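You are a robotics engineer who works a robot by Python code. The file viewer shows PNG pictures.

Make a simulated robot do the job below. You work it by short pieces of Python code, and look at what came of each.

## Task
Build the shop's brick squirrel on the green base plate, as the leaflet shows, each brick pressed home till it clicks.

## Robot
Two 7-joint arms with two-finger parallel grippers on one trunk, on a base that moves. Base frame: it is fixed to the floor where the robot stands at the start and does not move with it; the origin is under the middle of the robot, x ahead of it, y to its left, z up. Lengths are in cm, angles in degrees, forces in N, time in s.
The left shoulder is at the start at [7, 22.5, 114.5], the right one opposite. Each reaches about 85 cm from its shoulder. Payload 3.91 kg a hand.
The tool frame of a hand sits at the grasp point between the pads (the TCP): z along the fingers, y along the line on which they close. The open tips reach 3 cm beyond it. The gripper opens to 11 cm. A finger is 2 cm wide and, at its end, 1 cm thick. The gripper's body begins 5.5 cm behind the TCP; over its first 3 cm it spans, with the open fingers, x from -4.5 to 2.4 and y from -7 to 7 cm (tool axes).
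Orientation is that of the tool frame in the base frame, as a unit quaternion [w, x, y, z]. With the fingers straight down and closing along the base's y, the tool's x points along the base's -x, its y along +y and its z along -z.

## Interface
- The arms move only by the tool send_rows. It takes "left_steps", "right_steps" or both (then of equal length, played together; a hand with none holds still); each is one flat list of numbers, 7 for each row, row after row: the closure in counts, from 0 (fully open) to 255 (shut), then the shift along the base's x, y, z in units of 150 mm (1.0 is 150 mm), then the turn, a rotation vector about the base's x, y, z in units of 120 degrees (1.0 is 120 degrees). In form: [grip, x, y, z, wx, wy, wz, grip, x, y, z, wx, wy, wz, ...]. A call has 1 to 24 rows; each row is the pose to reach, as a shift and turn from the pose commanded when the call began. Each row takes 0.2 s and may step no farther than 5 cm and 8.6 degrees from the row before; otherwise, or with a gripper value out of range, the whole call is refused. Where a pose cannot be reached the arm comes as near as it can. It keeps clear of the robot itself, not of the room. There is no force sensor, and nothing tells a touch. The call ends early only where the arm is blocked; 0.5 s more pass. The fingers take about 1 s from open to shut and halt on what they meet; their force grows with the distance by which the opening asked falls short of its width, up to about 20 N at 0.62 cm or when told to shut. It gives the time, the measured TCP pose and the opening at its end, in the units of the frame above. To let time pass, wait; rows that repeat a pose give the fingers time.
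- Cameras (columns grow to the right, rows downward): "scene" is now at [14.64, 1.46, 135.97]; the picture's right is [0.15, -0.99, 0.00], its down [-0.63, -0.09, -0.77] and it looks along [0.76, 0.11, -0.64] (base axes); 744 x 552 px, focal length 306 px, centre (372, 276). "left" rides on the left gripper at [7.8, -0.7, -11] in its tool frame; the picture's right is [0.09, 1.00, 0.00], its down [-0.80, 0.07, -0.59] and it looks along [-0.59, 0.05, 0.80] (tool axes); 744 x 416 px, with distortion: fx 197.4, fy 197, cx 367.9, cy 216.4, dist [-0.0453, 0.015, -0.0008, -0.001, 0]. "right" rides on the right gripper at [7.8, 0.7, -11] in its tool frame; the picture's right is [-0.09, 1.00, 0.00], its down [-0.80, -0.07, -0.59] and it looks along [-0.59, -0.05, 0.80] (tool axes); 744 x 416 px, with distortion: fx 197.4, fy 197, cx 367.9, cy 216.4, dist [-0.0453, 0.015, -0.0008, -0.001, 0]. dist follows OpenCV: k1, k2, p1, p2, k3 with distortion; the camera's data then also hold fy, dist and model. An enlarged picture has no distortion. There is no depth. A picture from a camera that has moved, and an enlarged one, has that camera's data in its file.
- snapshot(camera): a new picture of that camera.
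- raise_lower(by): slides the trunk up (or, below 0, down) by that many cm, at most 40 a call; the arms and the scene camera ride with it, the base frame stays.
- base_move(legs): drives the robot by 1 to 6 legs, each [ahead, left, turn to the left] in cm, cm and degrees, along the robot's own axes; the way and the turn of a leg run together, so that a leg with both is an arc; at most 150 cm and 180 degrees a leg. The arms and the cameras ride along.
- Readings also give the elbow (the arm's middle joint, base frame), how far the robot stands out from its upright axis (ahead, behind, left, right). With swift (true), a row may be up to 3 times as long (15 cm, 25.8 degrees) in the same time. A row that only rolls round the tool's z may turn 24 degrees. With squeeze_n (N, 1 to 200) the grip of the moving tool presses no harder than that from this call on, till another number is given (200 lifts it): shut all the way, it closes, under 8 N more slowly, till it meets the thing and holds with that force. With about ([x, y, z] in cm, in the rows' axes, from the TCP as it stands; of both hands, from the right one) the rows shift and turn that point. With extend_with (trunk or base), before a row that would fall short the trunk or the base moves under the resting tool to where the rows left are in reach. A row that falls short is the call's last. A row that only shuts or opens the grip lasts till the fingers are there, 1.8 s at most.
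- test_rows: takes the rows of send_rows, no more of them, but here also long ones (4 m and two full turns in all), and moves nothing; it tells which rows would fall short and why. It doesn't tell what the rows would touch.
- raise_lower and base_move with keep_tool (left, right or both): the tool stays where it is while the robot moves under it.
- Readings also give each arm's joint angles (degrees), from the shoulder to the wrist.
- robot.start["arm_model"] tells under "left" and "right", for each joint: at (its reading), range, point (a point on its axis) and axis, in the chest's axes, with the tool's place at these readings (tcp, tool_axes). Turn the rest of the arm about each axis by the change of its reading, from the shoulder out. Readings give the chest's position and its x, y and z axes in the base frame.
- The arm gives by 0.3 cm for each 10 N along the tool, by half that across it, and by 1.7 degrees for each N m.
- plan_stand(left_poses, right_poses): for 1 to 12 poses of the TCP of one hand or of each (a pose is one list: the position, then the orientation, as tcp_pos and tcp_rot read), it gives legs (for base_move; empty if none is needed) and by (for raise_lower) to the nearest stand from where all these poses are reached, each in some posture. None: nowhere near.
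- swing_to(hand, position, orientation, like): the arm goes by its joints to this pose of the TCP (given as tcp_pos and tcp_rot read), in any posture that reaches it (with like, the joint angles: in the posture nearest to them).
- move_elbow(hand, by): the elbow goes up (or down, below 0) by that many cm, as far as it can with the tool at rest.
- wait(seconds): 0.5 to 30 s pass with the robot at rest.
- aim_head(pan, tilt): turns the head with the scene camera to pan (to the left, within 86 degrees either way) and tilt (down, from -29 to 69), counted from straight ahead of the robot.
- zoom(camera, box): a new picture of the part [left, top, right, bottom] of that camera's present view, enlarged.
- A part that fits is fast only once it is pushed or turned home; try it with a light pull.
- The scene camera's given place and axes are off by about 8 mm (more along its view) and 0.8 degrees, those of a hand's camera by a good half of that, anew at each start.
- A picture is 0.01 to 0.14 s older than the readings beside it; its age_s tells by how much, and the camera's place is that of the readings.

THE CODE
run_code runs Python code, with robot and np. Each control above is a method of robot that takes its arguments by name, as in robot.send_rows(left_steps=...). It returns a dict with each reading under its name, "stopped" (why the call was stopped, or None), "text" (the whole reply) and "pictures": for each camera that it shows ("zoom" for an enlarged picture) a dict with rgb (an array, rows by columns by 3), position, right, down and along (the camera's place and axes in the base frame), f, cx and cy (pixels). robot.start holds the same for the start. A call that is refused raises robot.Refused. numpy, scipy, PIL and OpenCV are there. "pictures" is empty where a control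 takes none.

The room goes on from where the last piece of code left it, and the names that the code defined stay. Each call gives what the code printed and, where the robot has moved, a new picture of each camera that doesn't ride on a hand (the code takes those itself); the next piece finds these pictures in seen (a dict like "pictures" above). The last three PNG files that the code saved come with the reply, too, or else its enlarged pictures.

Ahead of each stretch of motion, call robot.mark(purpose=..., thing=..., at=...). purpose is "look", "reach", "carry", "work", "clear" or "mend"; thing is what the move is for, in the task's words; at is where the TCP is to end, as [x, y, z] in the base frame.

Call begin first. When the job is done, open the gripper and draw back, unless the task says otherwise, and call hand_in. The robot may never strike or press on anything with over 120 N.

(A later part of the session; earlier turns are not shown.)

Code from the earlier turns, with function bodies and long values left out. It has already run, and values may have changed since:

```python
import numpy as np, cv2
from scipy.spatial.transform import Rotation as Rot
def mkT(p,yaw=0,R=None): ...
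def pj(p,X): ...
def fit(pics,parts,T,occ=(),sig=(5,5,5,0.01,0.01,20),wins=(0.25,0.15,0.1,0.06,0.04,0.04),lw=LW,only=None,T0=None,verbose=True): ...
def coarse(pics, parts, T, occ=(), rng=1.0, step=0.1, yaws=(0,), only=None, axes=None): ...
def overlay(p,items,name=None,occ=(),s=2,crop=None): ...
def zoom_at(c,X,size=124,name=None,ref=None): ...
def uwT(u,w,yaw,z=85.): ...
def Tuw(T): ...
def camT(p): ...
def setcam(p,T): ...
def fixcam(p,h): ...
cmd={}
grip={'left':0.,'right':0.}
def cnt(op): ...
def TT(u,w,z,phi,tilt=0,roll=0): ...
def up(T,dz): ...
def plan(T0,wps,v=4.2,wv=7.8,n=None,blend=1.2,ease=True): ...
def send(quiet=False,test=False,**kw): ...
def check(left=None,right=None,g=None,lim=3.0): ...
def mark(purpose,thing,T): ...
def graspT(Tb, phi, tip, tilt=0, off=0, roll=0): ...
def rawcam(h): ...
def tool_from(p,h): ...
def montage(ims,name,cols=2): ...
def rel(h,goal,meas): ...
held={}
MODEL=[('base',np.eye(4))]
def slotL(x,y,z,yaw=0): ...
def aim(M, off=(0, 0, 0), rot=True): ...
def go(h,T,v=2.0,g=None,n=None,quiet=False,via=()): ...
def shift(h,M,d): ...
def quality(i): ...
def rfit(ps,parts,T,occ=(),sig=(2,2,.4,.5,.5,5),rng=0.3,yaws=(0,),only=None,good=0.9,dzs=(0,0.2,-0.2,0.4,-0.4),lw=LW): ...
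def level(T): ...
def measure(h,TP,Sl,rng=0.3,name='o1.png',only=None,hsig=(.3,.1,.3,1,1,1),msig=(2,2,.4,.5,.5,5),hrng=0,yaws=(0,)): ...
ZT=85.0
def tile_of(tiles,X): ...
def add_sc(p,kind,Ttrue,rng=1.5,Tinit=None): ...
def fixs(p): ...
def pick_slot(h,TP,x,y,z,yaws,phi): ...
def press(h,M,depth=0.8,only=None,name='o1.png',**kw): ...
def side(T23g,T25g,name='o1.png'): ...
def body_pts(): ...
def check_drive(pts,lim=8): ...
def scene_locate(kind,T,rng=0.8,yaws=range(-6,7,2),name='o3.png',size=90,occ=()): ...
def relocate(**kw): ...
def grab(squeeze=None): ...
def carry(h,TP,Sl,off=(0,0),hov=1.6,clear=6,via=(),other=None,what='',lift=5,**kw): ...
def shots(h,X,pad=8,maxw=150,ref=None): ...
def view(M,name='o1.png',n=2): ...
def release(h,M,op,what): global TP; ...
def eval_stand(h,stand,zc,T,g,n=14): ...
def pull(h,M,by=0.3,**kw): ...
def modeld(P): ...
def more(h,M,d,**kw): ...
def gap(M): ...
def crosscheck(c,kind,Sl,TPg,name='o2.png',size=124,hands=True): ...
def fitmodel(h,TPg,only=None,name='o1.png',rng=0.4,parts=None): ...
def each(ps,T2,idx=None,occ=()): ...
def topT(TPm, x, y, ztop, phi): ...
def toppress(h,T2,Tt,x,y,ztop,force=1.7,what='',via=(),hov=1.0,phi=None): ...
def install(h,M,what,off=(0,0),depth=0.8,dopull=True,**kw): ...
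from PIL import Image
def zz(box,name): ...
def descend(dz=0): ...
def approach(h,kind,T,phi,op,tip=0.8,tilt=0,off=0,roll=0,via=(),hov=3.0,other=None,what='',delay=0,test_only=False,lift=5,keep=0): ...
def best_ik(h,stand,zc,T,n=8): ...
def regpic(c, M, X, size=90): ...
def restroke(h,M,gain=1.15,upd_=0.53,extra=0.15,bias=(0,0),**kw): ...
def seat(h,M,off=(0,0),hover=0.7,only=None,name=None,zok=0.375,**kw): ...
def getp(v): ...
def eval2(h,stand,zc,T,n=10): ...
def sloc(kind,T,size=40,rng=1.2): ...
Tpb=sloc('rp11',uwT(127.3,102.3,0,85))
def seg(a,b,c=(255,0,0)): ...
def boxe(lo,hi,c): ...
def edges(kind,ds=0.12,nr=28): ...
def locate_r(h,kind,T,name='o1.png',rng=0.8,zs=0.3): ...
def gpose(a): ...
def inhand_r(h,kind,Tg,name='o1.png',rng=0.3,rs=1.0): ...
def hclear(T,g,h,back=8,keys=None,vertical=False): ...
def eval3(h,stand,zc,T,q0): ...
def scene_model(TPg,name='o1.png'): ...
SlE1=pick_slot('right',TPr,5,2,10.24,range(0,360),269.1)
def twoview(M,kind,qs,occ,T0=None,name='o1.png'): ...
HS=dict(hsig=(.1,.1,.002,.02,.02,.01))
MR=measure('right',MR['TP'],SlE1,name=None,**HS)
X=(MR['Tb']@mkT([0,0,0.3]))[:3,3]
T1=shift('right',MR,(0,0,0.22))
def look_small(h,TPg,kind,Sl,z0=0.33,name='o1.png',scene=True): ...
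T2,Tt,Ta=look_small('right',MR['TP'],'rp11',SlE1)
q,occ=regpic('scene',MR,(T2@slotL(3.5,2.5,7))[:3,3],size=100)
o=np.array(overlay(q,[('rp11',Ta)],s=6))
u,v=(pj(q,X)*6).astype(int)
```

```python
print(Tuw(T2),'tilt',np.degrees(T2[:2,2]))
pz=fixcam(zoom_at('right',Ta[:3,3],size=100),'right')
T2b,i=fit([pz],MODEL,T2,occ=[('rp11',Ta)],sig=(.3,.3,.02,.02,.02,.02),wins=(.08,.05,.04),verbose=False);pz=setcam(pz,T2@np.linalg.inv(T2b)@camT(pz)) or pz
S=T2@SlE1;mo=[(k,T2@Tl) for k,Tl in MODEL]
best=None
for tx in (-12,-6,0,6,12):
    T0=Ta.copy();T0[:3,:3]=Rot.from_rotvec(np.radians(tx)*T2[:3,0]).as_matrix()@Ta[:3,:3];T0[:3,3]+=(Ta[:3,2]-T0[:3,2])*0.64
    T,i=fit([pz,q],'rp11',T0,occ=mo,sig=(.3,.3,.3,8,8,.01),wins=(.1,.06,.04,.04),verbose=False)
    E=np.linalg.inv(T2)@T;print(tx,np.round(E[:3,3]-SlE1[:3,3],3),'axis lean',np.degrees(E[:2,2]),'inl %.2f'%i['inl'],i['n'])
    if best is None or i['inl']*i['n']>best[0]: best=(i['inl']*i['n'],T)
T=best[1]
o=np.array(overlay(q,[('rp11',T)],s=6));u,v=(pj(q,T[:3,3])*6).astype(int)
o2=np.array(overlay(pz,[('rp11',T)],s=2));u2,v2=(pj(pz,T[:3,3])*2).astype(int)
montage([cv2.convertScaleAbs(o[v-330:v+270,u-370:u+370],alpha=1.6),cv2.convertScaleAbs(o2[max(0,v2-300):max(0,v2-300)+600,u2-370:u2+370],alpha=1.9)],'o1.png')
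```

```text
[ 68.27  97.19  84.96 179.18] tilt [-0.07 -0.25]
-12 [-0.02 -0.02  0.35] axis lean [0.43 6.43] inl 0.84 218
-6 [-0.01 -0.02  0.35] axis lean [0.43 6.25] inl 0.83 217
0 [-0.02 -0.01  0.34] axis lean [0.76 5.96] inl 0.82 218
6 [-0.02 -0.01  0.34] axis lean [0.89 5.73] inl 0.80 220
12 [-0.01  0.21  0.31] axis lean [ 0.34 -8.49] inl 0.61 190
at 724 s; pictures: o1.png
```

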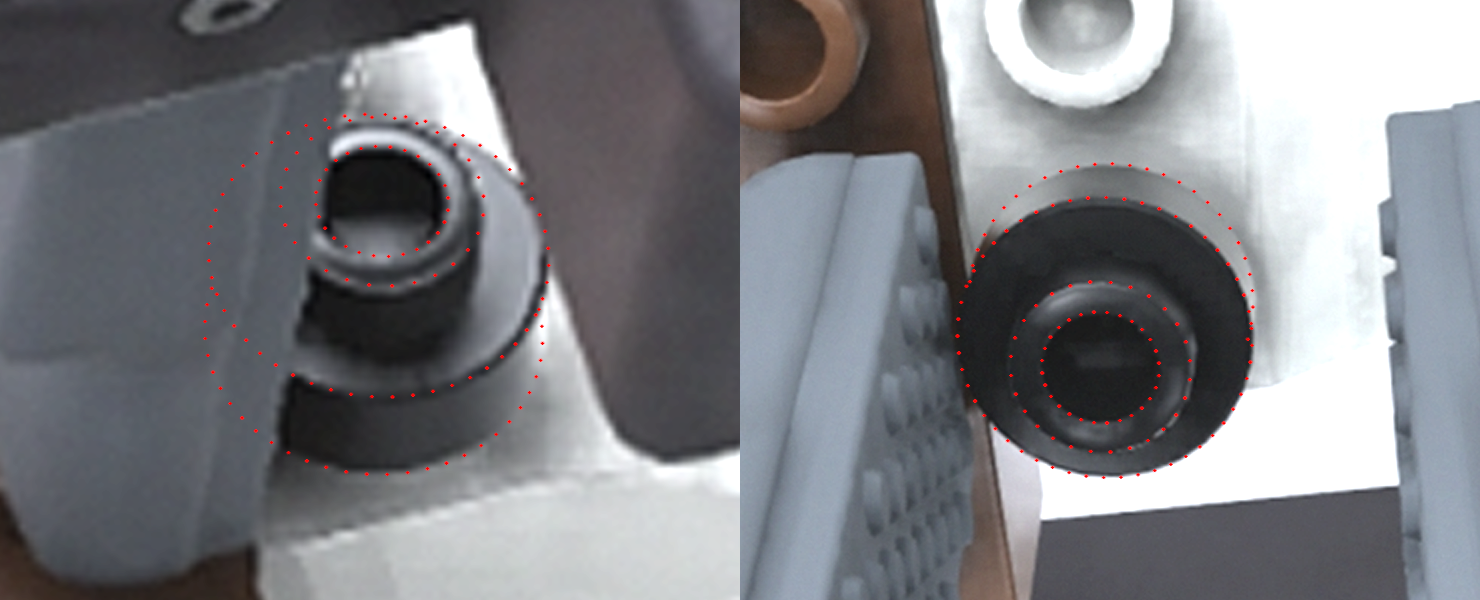

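```python
MODEL.append(('rp11',SlE1));TP=level(T2);TP[2,3]=ZT
tp=topT(T2,5,2,10.24+0.64,269.1);g=rel('right',tp,Tt)
mark('work','press home: black round plate (step 10)',tp)
T1=shift('right',MR,(-0.1,0,0.5));Th=up(g,1.15)
print(Tuw(cmd['right']),Tuw(Th))
T1b=shift('right',MR,(-0.3,0,1.5))
send(right=([T1,T1b,Th,Th],[grip['right']]*3+[255]))
held['right']=None
T2,ps,i=fitmodel('right',T2,name='o1.png',parts=MODEL[:-1]);Tt=tool_from(ps[0],'right')
print(Tuw(T2),'tips over slot',(np.linalg.inv(T2@slotL(5,2,10.24))@Tt@mkT([0,0,3]))[:3,3])
q=zoom_at('scene',(T2@SlE1)[:3,3],size=50,name='o2.png')
```

```text
[ 65.42  98.27  99.28 -90.85] [ 65.77  98.23 101.01 -90.92]
right t 725.8 tcp [ 65.92  98.04 101.01] read-cmd [ 0.15 -0.19  0.  ] ang 0.37 open 0.0
[ 68.38  97.21  84.92 179.17] tips over slot [-0.05 -0.15  2.12]
at 726 s; pictures: scene, o1.png, o2.png
```

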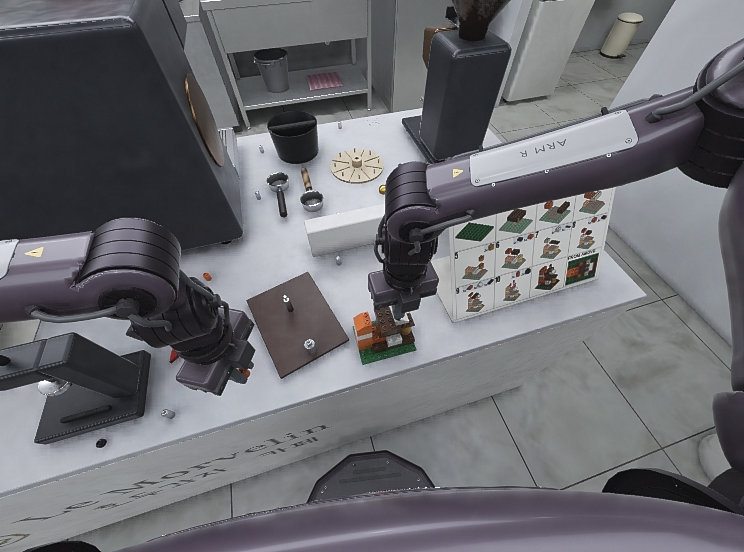

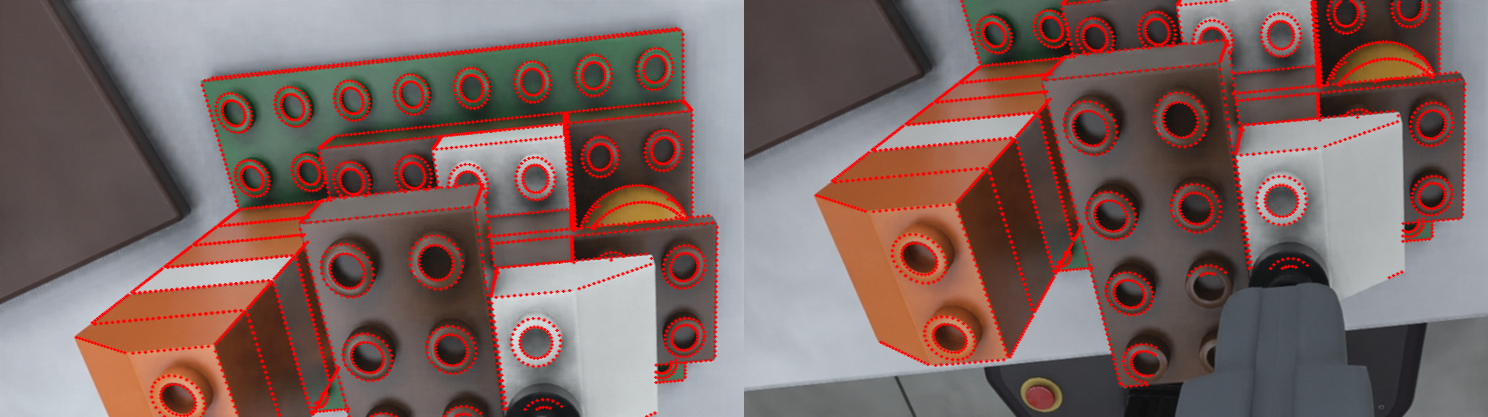

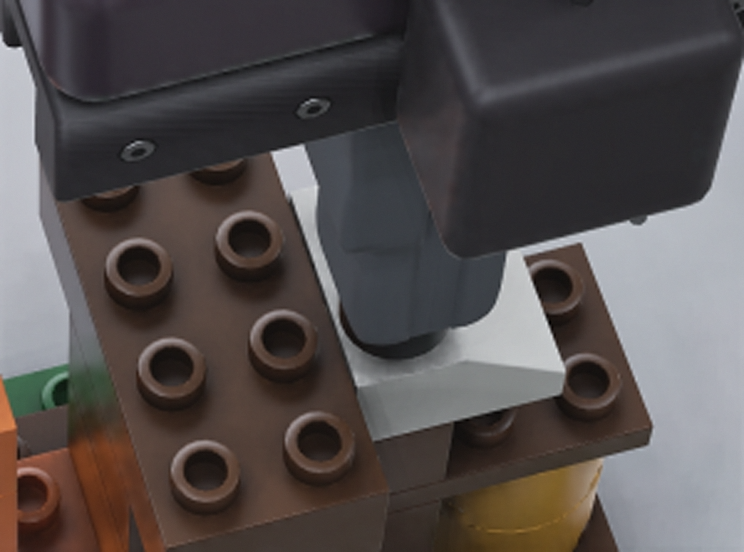

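```python
def sh(h,T2,d):
    T=cmd[h].copy();T[:3,3]+=T2[:3,:3]@np.array(d,float);return T
send(right=([sh('right',T2,(0.03,0.1,z-2.12)) for z in (1.6,1.3,1.0,0.65,0.35)],None))
T2,ps,i=fitmodel('right',T2,name='o1.png');Tt=tool_from(ps[0],'right')
print(Tuw(T2),'tips over slot',(np.linalg.inv(T2@slotL(5,2,10.24))@Tt@mkT([0,0,3]))[:3,3])
q=zoom_at('scene',(T2@SlE1)[:3,3],size=50,name='o2.png')
```

```text
right t 727.0 tcp [65.83 98.12 99.89] read-cmd [ 0.09 -0.01  0.65] ang 0.32 open 0.0
[ 68.32  97.28  84.88 179.28] tips over slot [-0.02 -0.19  1.07]
at 727 s; pictures: scene, o1.png, o2.png
```

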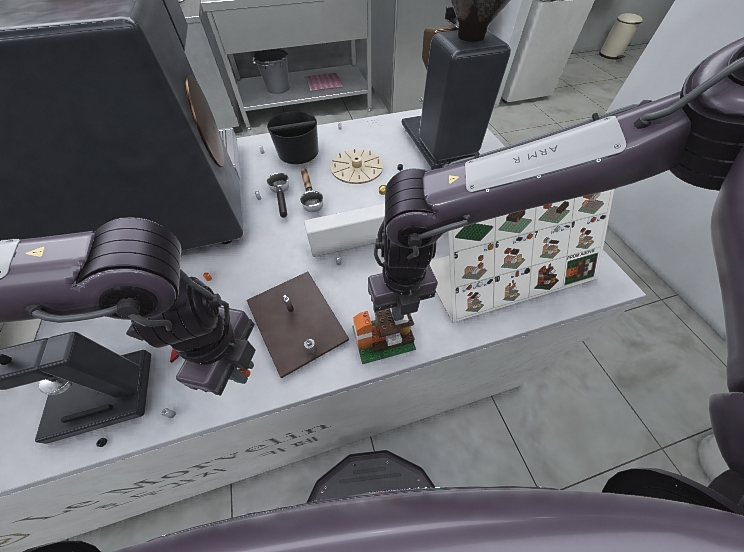

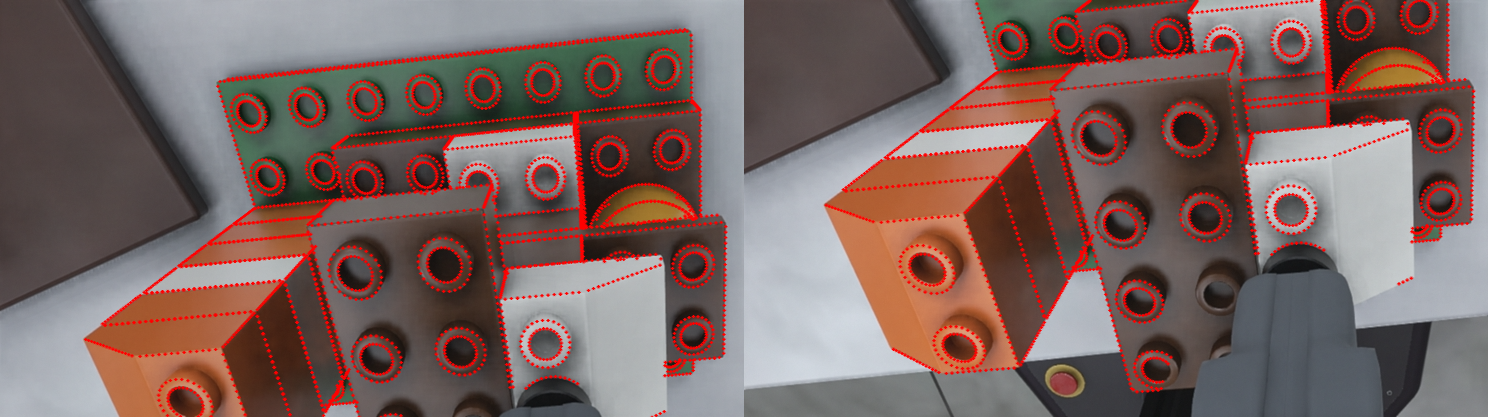

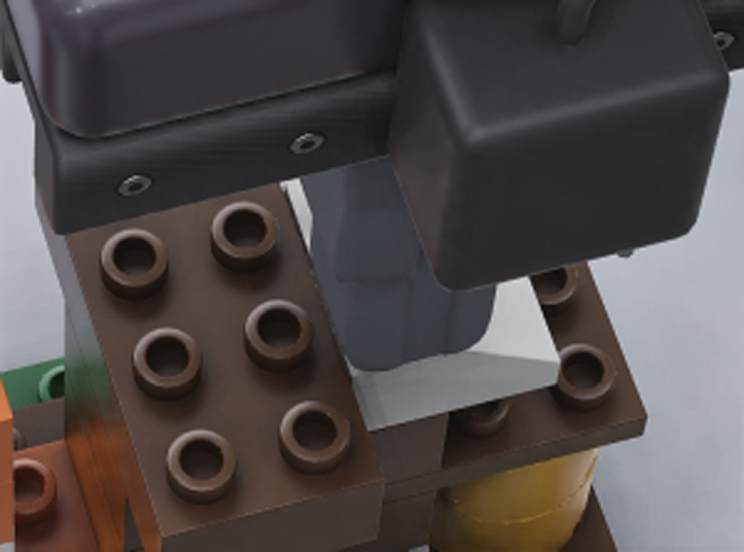

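```python
TP=level(T2);TP[2,3]=ZT;TPr=TP.copy();c=Tuw(TPr);TPl=uwT(c[0]-0.15,c[1]+0.0,c[3],85)
SlR1=pick_slot('left',TPl,3,1,10.24,range(0,360),-0.8)
Tg=TPl@SlR1@np.linalg.inv(held['left'][1]);print(Tuw(Tg))
pr=plan(cmd['right'],[up(cmd['right'],4.2),TT(50,104,103,-95)])
pl=[cmd['left']]*1+plan(cmd['left'],[TT(80,100.5,104.5,-10),up(Tg,4.5),up(Tg,1.4)])
check(left=pl+[Tg],right=pr,g={'left':1.44,'right':0});t=send(test=True,left=(pl,None),right=(pr,None));print(t)
if t.startswith('every'):
    mark('carry','orange round brick, an ear, onto the head (step 10)',Tg)
    send(left=(pl,None),right=(pr,None))
    ML=measure('left',TPl,SlR1,rng=0.6,yaws=(-1,0,1),name=None,hsig=(.1,.1,.01,.3,.3,.01));view(ML)
    q,occ=regpic('right',ML,(ML['TP']@slotL(3.5,2.5,8))[:3,3],size=200)
    overlay(q,[(MODEL,ML['TP']),('r11',ML['Tb'])],s=2,name='o2.png')
```

```text
[69.09 99.67 99.63 -0.84]
rows 11 near: {'right hand model': (1.5, 0), 'left hand model': (0.3, 10)} {'left': [93.0, 1.0, -108.0, 90.0, -72.0, 3.0, 99.0], 'right': [118.0, 55.0, -133.0, 121.0, -65.0, 4.0, -35.0]}
every row is in reach
left t 730.2 tcp [ 69.28  99.39 100.87] read-cmd [ 0.19 -0.28 -0.16] ang 0.32 open 1.44
right t 730.2 tcp [ 49.93 104.03 103.19] read-cmd [-0.07  0.03  0.19] ang 0.33 open 0.0
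held inl 0.86 n 123 slip [ 0. -0.  0.] [-0.07 -0.04 -0.  ] | model inl 0.94 n 3564 [ 68.12  97.03  85.13 179.44] tilt [-0.22 -0.1 ]
   piece off its place (plate axes): [-0.315, 0.028, 1.398] rot [ 0.32 -0.07  0.09]
reg inl 0.94 n 3348
at 730 s; pictures: scene, o1.png, o2.png
```

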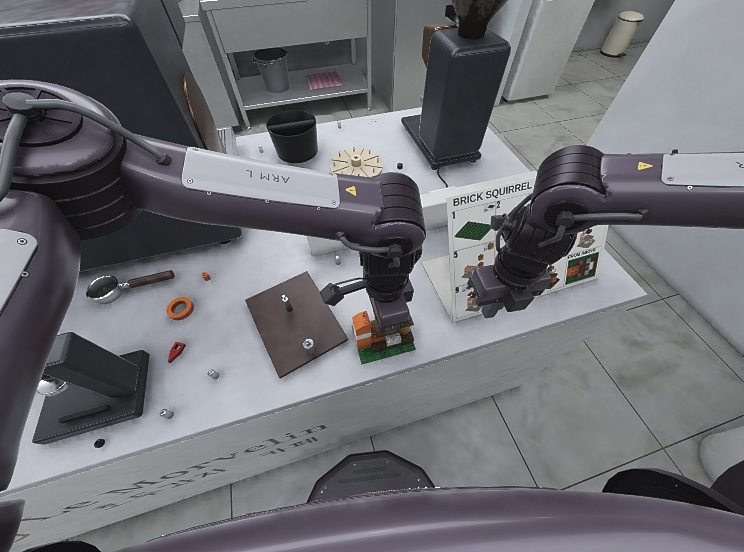

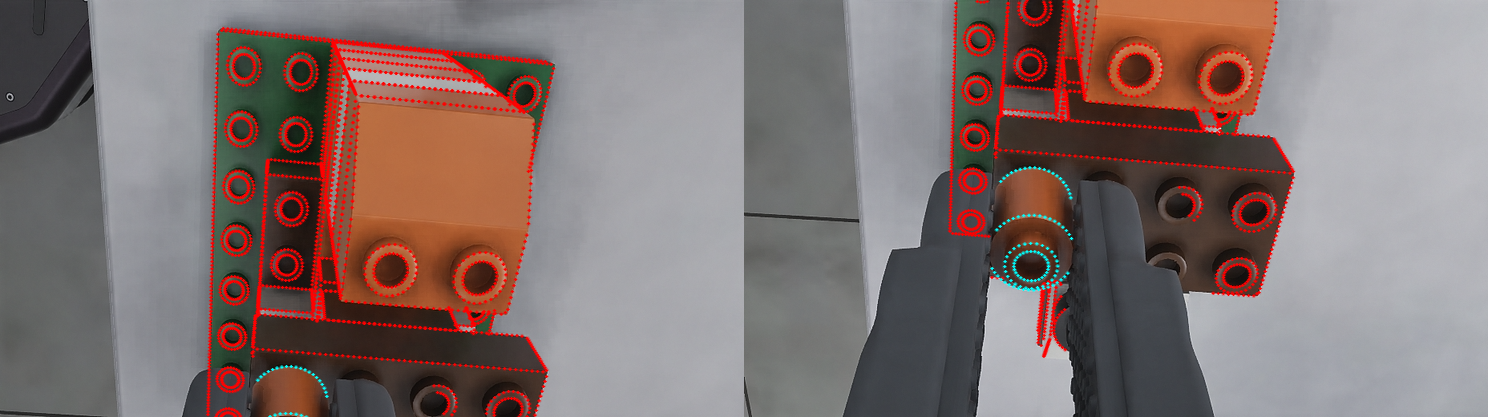

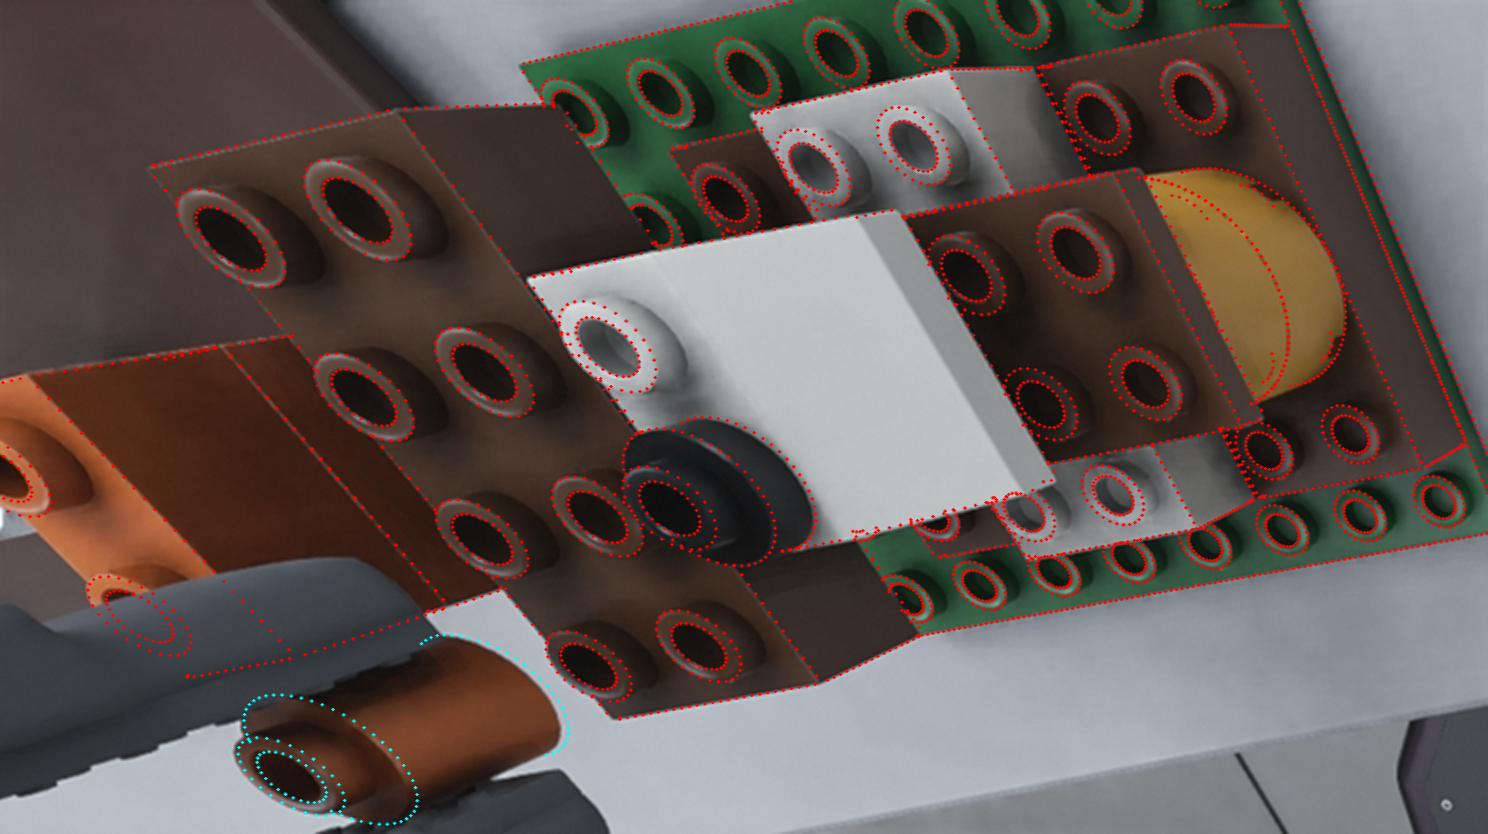

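```python
def refine2(M,cams=('right',),name='o2.png',size=200,rs=1.5):
    h=M['h'];kind=held[h][0];mo=[(k,M['TP']@Tl) for k,Tl in MODEL]
    qs=[regpic(c,M,(M['TP']@slotL(3.5,2.5,10))[:3,3],size=size if c!='scene' else 100)[0] for c in cams]
    c=np.array(rawcam(h)['position']);d=c-M['Tb'][:3,3];d/=d[2];best=None
    for dz in np.arange(-0.1,0.21,0.05):
        Tg=M['Tb'].copy();Tg[:3,3]+=d*dz
        T,i=fit([M['ps'][-1]]+qs,kind,Tg,occ=mo,sig=(.2,.2,.2,rs,rs,.01),wins=(.07,.05,.04,.04),verbose=False)
        if i is not None and (best is None or i['inl']*i['n']>best[0]): best=(i['inl']*i['n'],T,i)
    T,i=best[1:];Rl=M['Sl'][:3,:3];E=np.linalg.inv(M['TP']@M['Sl'])@T
    M=dict(M);M['Tb']=T;M['e']=Rl@E[:3,3];M['er']=Rl@np.degrees(Rot.from_matrix(E[:3,:3]).as_rotvec());held[h]=(kind,np.linalg.inv(M['Tt'])@T)
    print('two views: off place',np.round(M['e'],3).tolist(),'rot',M['er'],'inl %.2f n %d'%(i['inl'],i['n']),'in hand',held[h][1][:3,3])
    if name:
        ims=[]
        for p,s in [(M['ps'][-1],3)]+[(q,3) for q in qs]:
            o=np.array(overlay(p,[(kind,T)],s=s));u,v=(pj(p,(T@mkT([0,0,0.7]))[:3,3])*s).astype(int);u=int(np.clip(u,370,o.shape[1]-370));v=int(np.clip(v,300,o.shape[0]-300))
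            ims.append(cv2.convertScaleAbs(o[v-300:v+300,u-370:u+370],alpha=1.5))
        montage(ims,name)
    return M
ML=refine2(ML)
```

```text
reg inl 0.93 n 2963
two views: off place [-0.348, 0.035, 1.449] rot [0.41 0.03 0.09] inl 0.76 n 189 in hand [-0.08 -0.    3.7 ]
at 730 s; pictures: o2.png
```

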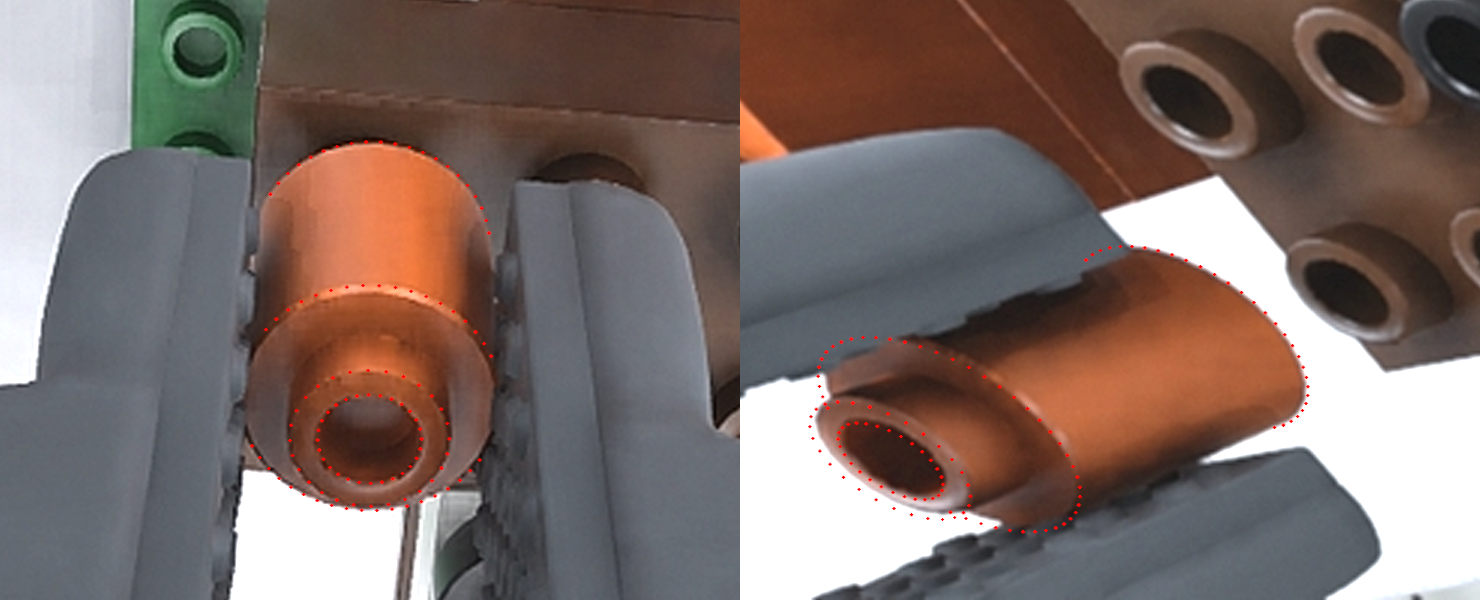

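```python
HS=dict(hsig=(.1,.1,.003,.1,.1,.01))
go('left',aim(ML,(0,0,0.65)),quiet=True)
ML=measure('left',ML['TP'],SlR1,name=None,**HS);ML=refine2(ML,rs=0.5)
e=ML['e']
if np.abs(e[:2]).max()<0.3 and e[2]>0.46:
    T1=shift('left',ML,(-e[0],-e[1],max(0.55-e[2],-0.1)));T2_=shift('left',ML,(-e[0],-e[1],0.25-e[2]))
    send(left=([T1,(T1+T2_)/2,T2_],None))
    ML=measure('left',ML['TP'],SlR1,name=None,**HS);ML=refine2(ML,rs=0.5)
```

```text
held inl 0.85 n 124 slip [-0.   -0.01  0.  ] [ 0.   -0.02 -0.  ] | model inl 0.94 n 3411 [ 68.1   96.98  85.11 179.47] tilt [-0.27 -0.09]
   piece off its place (plate axes): [0.078, -0.021, 0.8] rot [0.4  0.05 0.08]
reg inl 0.93 n 2859
two views: off place [0.076, -0.016, 0.8] rot [ 0.37 -0.02  0.08] inl 0.78 n 195 in hand [-0.08 -0.    3.7 ]
left t 731.8 tcp [ 69.    99.42 100.03] read-cmd [ 0.17 -0.25  0.35] ang 0.62 open 1.44
held inl 0.88 n 126 slip [-0. -0. -0.] [-0.01 -0.02 -0.  ] | model inl 0.91 n 3525 [ 68.08  97.09  85.07 179.44] tilt [-0.35 -0.19]
   piece off its place (plate axes): [-0.051, -0.145, 0.419] rot [ 0.41 -0.08  0.11]
reg inl 0.94 n 2860
two views: off place [-0.055, -0.136, 0.428] rot [ 0.43 -0.18  0.11] inl 0.83 n 185 in hand [-0.08  0.    3.69]
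at 732 s; pictures: scene, o2.png
```

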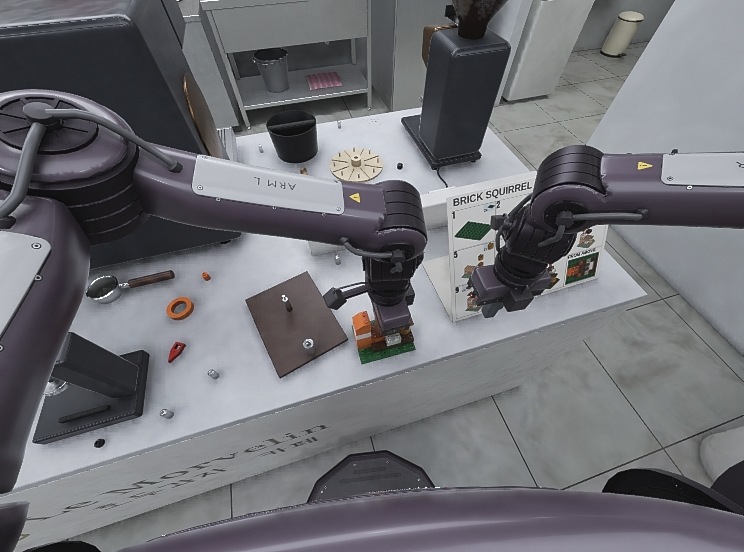

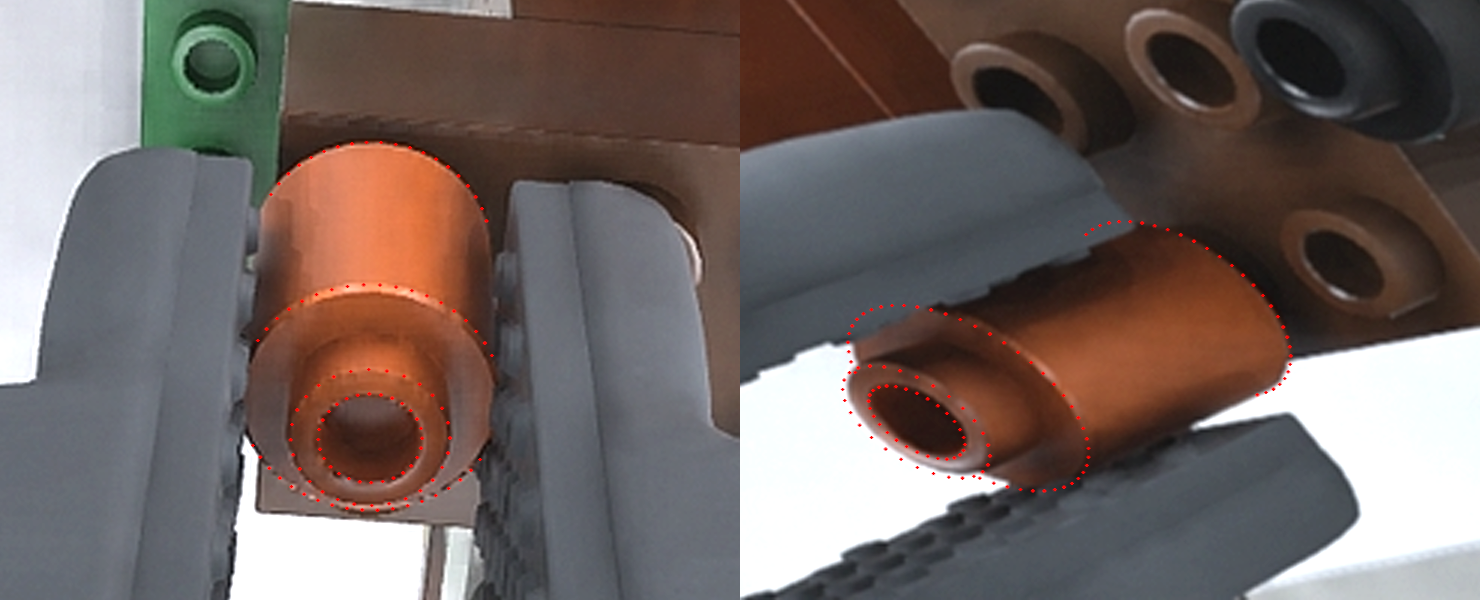

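```python
e=ML['e'];d=-1.05*e[:2]
T1=shift('left',ML,(d[0]*0.5,d[1]*0.5,0.65));T2_=shift('left',ML,(d[0],d[1],0.35));T3=shift('left',ML,(d[0],d[1],0.0))
send(left=([T1,T2_,T3],None))
ML=measure('left',ML['TP'],SlR1,name=None,**HS);ML=refine2(ML,rs=0.5)
```

```text
left t 732.7 tcp [68.91 99.56 99.99] read-cmd [0.14 0.03 0.31] ang 0.58 open 1.44
held inl 0.87 n 120 slip [-0.   -0.01 -0.  ] [-0.01 -0.02 -0.  ] | model inl 0.91 n 3578 [ 68.18  97.12  85.12 179.35] tilt [-0.22 -0.06]
   piece off its place (plate axes): [0.147, -0.105, 0.421] rot [ 0.48 -0.19  0.15]
reg inl 0.94 n 2779
two views: off place [0.152, -0.103, 0.408] rot [ 0.42 -0.19  0.15] inl 0.82 n 186 in hand [-0.09 -0.01  3.7 ]
at 733 s; pictures: scene, o2.png
```

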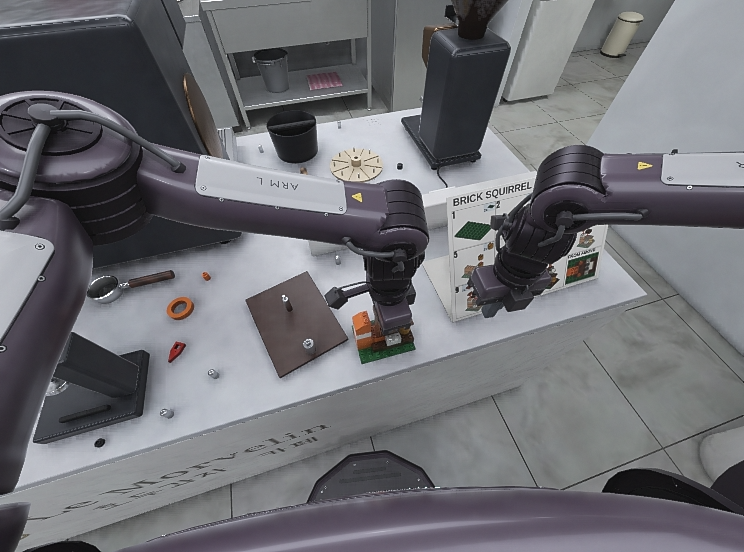

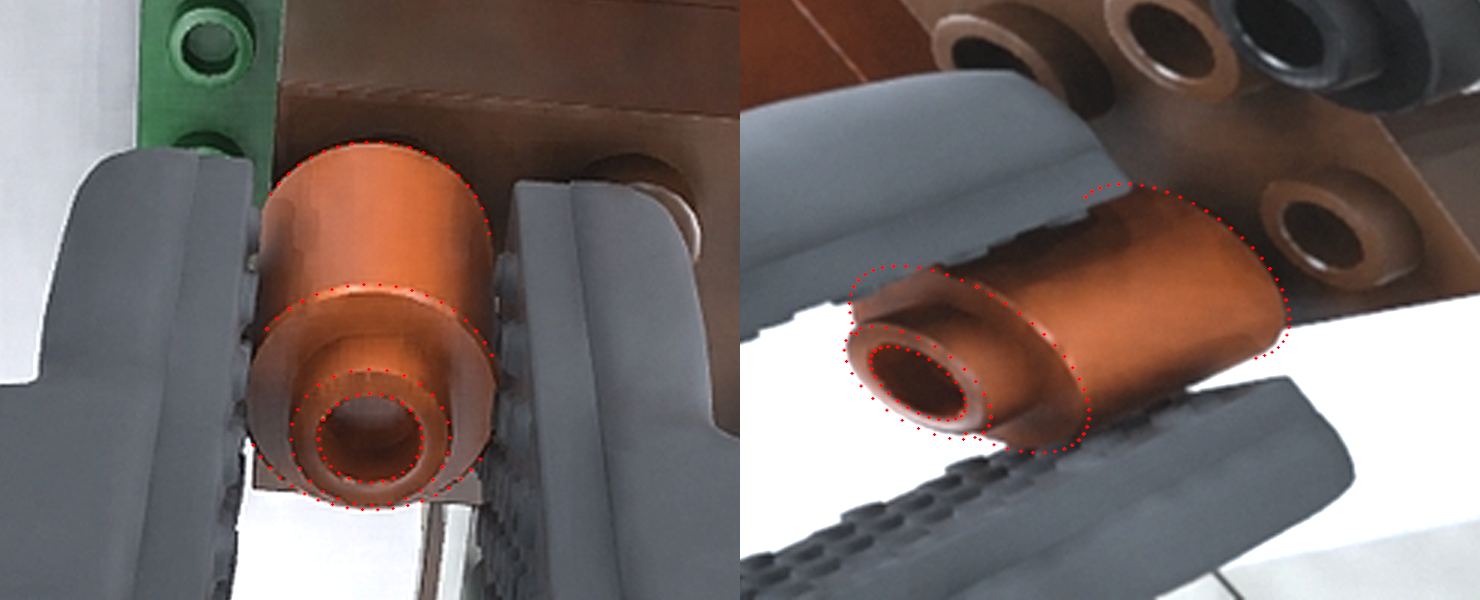

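```python
def slide_in(h,M,unload=0.25,n=4,gain=0.9,tol=0.045,**kw):
    for k in range(n):
        e=M['e']
        if e[2]<0.385 or (np.hypot(*e[:2])<tol and k): break
        dz=unload if k==0 else (-0.5*(e[2]-0.44) if e[2]>0.46 else 0)
        send(quiet=True,**{h:([shift(h,M,(-gain*e[0],-gain*e[1],dz))],None)})
        M=measure(h,M['TP'],M['Sl'],name=None,**kw)
    return M
ML=slide_in('left',ML,**HS);view(ML,n=1)
```

```text
held inl 0.86 n 122 slip [-0. -0. -0.] [-0.01 -0.   -0.  ] | model inl 0.92 n 3375 [ 68.25  96.97  85.08 179.47] tilt [-0.35 -0.13]
   piece off its place (plate axes): [0.109, 0.014, 0.417] rot [ 0.31 -0.24  0.11]
held inl 0.82 n 124 slip [-0.  0. -0.] [-0.  0. -0.] | model inl 0.93 n 3329 [ 68.19  97.12  85.   179.27] tilt [-0.27 -0.18]
   piece off its place (plate axes): [-0.021, 0.028, 0.403] rot [ 0.3  -0.26  0.17]
at 734 s; pictures: scene, o1.png
```

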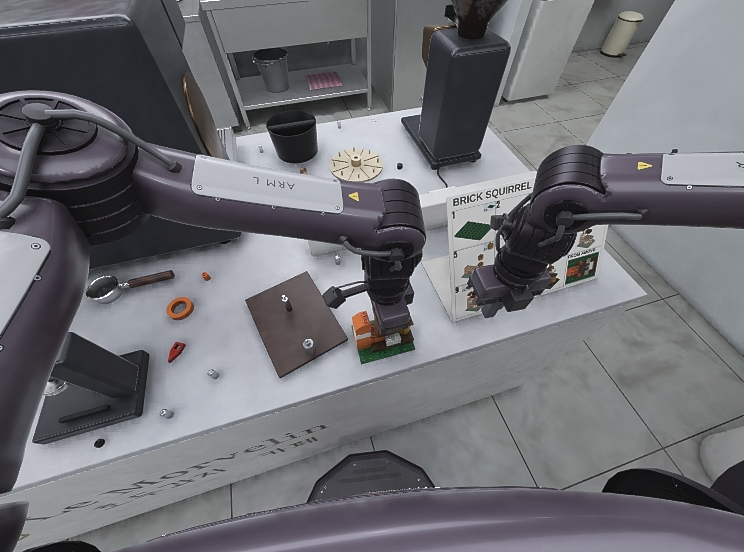

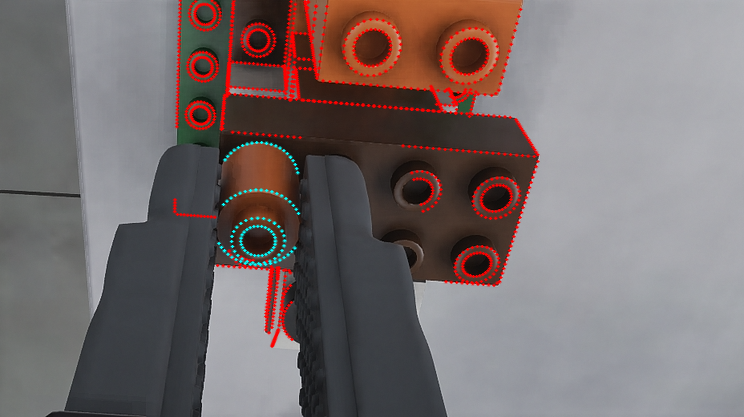

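```python
mark('work','press home: orange ear (step 10)',cmd['left'])
ML=press('left',ML,depth=0.3,name=None,hsig=(.1,.1,.003,.1,.1,.01));ML=refine2(ML,rs=0.5);gap(ML)
```

```text
left t 734.5 tcp [69.09 99.35 99.49] read-cmd [ 0.09 -0.1   0.26] ang 0.59 open 1.44
held inl 0.85 n 124 slip [-0.  0. -0.] [-0. -0. -0.] | model inl 0.93 n 3318 [ 68.27  97.04  85.08 179.06] tilt [-0.29 -0.17]
   piece off its place (plate axes): [-0.015, -0.025, -0.01] rot [ 0.44 -0.34  0.5 ]
reg inl 0.94 n 2782
two views: off place [0.0, -0.02, -0.038] rot [ 0.42 -0.33  0.5 ] inl 0.80 n 181 in hand [-0.11 -0.    3.73]
   gap on axis -0.045 inl 0.69
at 735 s; pictures: scene, o2.png
```

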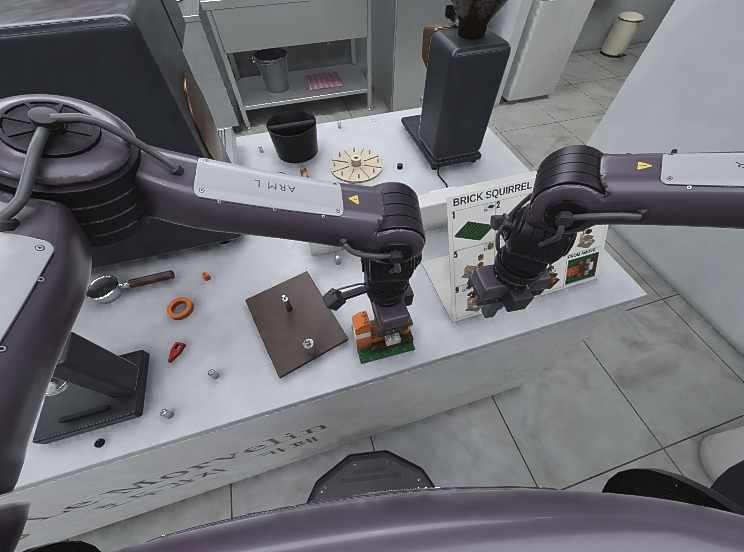

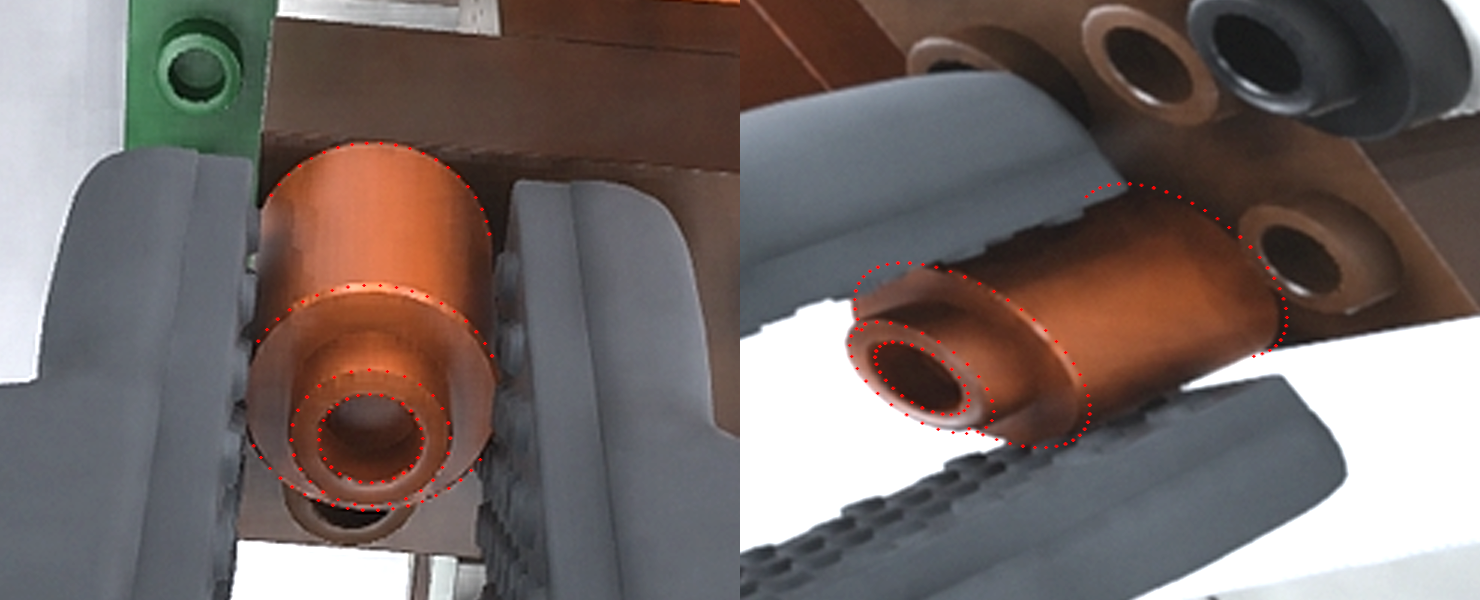

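```python
ML['give']=0.26
MP=pull('left',ML,by=0.28,hsig=(.1,.1,.003,.1,.1,.01))
```

```text
held inl 0.89 n 125 slip [ 0.   -0.01 -0.  ] [-0.01 -0.01 -0.  ] | model inl 0.92 n 3161 [ 68.07  97.07  85.33 179.48] tilt [-1.08 -0.89]
   piece off its place (plate axes): [0.008, -0.002, -0.033] rot [ 1.4  -0.21  0.05]
   model lifted by 0.25
at 736 s; pictures: scene, 1425_zoom.png, 1426_zoom.png
```

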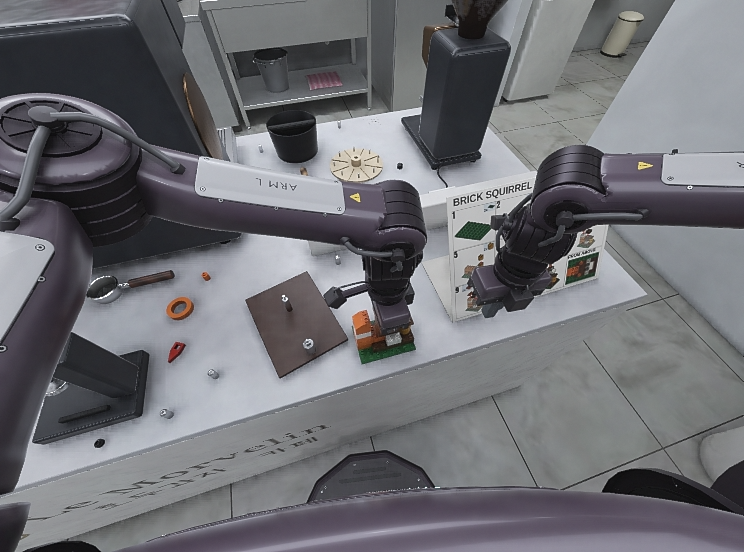

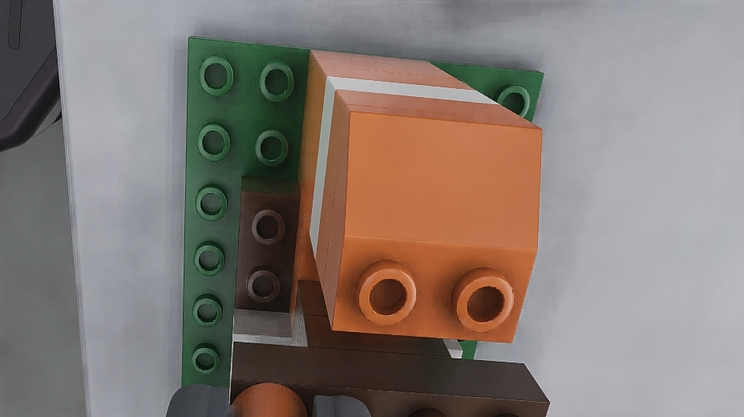

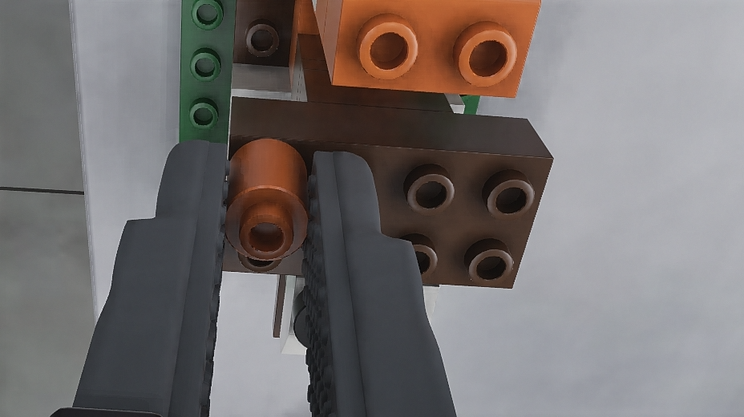

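```python
mark('work','press home: orange ear (step 10)',cmd['left'])
go('left',shift('left',ML,(0,0,-0.62)),n=2)
ML=measure('left',ML['TP'],SlR1,name=None,**HS);ML['give']=0.25
release('left',ML,2.6,'orange ear (step 10)')
TPl=TP.copy()
ims=[];Tpb=sloc('rp11',Tpb);montage(ims,'o1.png',cols=1)
gP=graspT(Tpb,90,0.35,tilt=7,off=0.25);print(Tuw(gP),hclear(gP,2.6,'left'))
viaL=[up(cmd['left'],4.2),TT(88,105,104,5,0),TT(108,110,101,35,4),TT(124,107,98,80,7)]
approach('left','rp11',Tpb,90,2.7,tip=0.35,tilt=7,off=0.25,via=viaL,hov=2.2,lift=4,test_only=True)
```

```text
left t 736.7 tcp [68.95 99.41 99.55] read-cmd [-0.05 -0.04  0.4 ] ang 0.47 open 1.44
held inl 0.87 n 121 slip [-0.  0. -0.] [-0.  0.  0.] | model inl 0.93 n 3312 [ 67.98  97.05  85.19 179.19] tilt [-0.19 -0.09]
   piece off its place (plate axes): [0.009, -0.021, -0.045] rot [ 0.34 -0.22  0.18]
scene rp11 [127.29 102.36  85.     0.  ] 0.61
[127.29 102.98  88.33  90.  ] [(2.1, 'pressbase'), (2.6, 'lever')]
rows 22 near: {'left hand model': (0.6, 0), 'left unreachable': (np.float64(-0.4157906717348077), 11), 'left hand pressbase': (2.1, 21), 'left hand presscol': (2.6, 21), 'left hand presshead': (2.8, 21), 'left hand lever': (2.6, 21)} {'left': [122.0, 119.0, -145.0, 103.0, -61.0, -20.0, 86.0], 'right': [116.0, 56.0, -129.0, 121.0, -68.0, 3.0, -34.0]}
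left hand would fall short: row 10, 11, 12, 13, 14 (row 10: joint 4, 5 at its end (1 is at the shoulder); short by 4.1 cm and 6.0 degrees; another posture of the arm reaches the last pose; with extend_with the robot looks for a place from which the rows are in reach)
at 738 s; pictures: scene, o1.png
```

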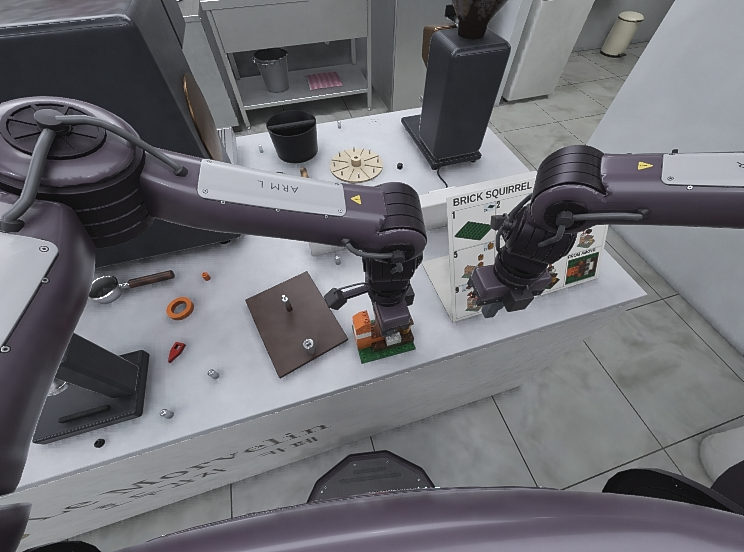

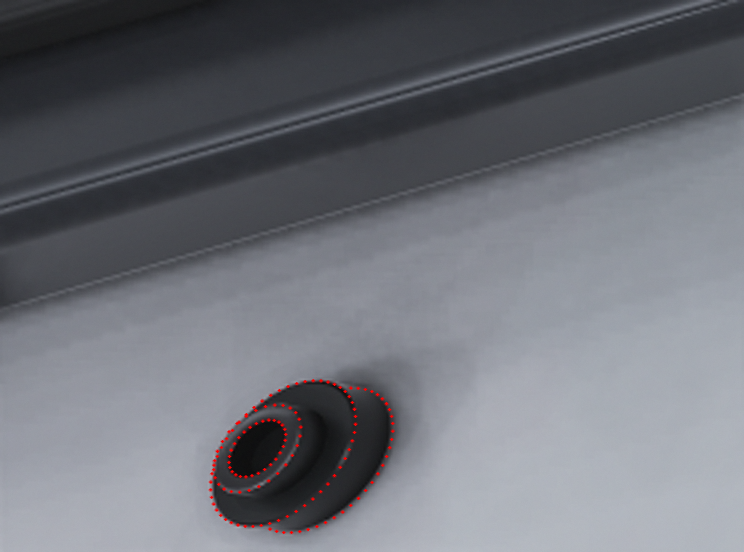

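```python
viaL=[up(cmd['left'],4.2),TT(84,100,102,5,0),TT(104,101,96,35,0),TT(117,105,94.5,70,4)]
approach('left','rp11',Tpb,90,2.7,tip=0.35,tilt=7,off=0.25,via=viaL,hov=2.2,lift=3,test_only=True)
```

```text
rows 20 near: {'left hand model': (0.7, 0), 'left hand pressbase': (2.1, 19), 'left hand presscol': (2.6, 19), 'left hand presshead': (2.8, 19), 'left hand lever': (2.6, 19)} {'left': [104.0, 109.0, -137.0, 105.0, -50.0, -13.0, 93.0], 'right': [116.0, 56.0, -129.0, 121.0, -68.0, 3.0, -34.0]}
every row is in reach
at 738 s; pictures: scene
```

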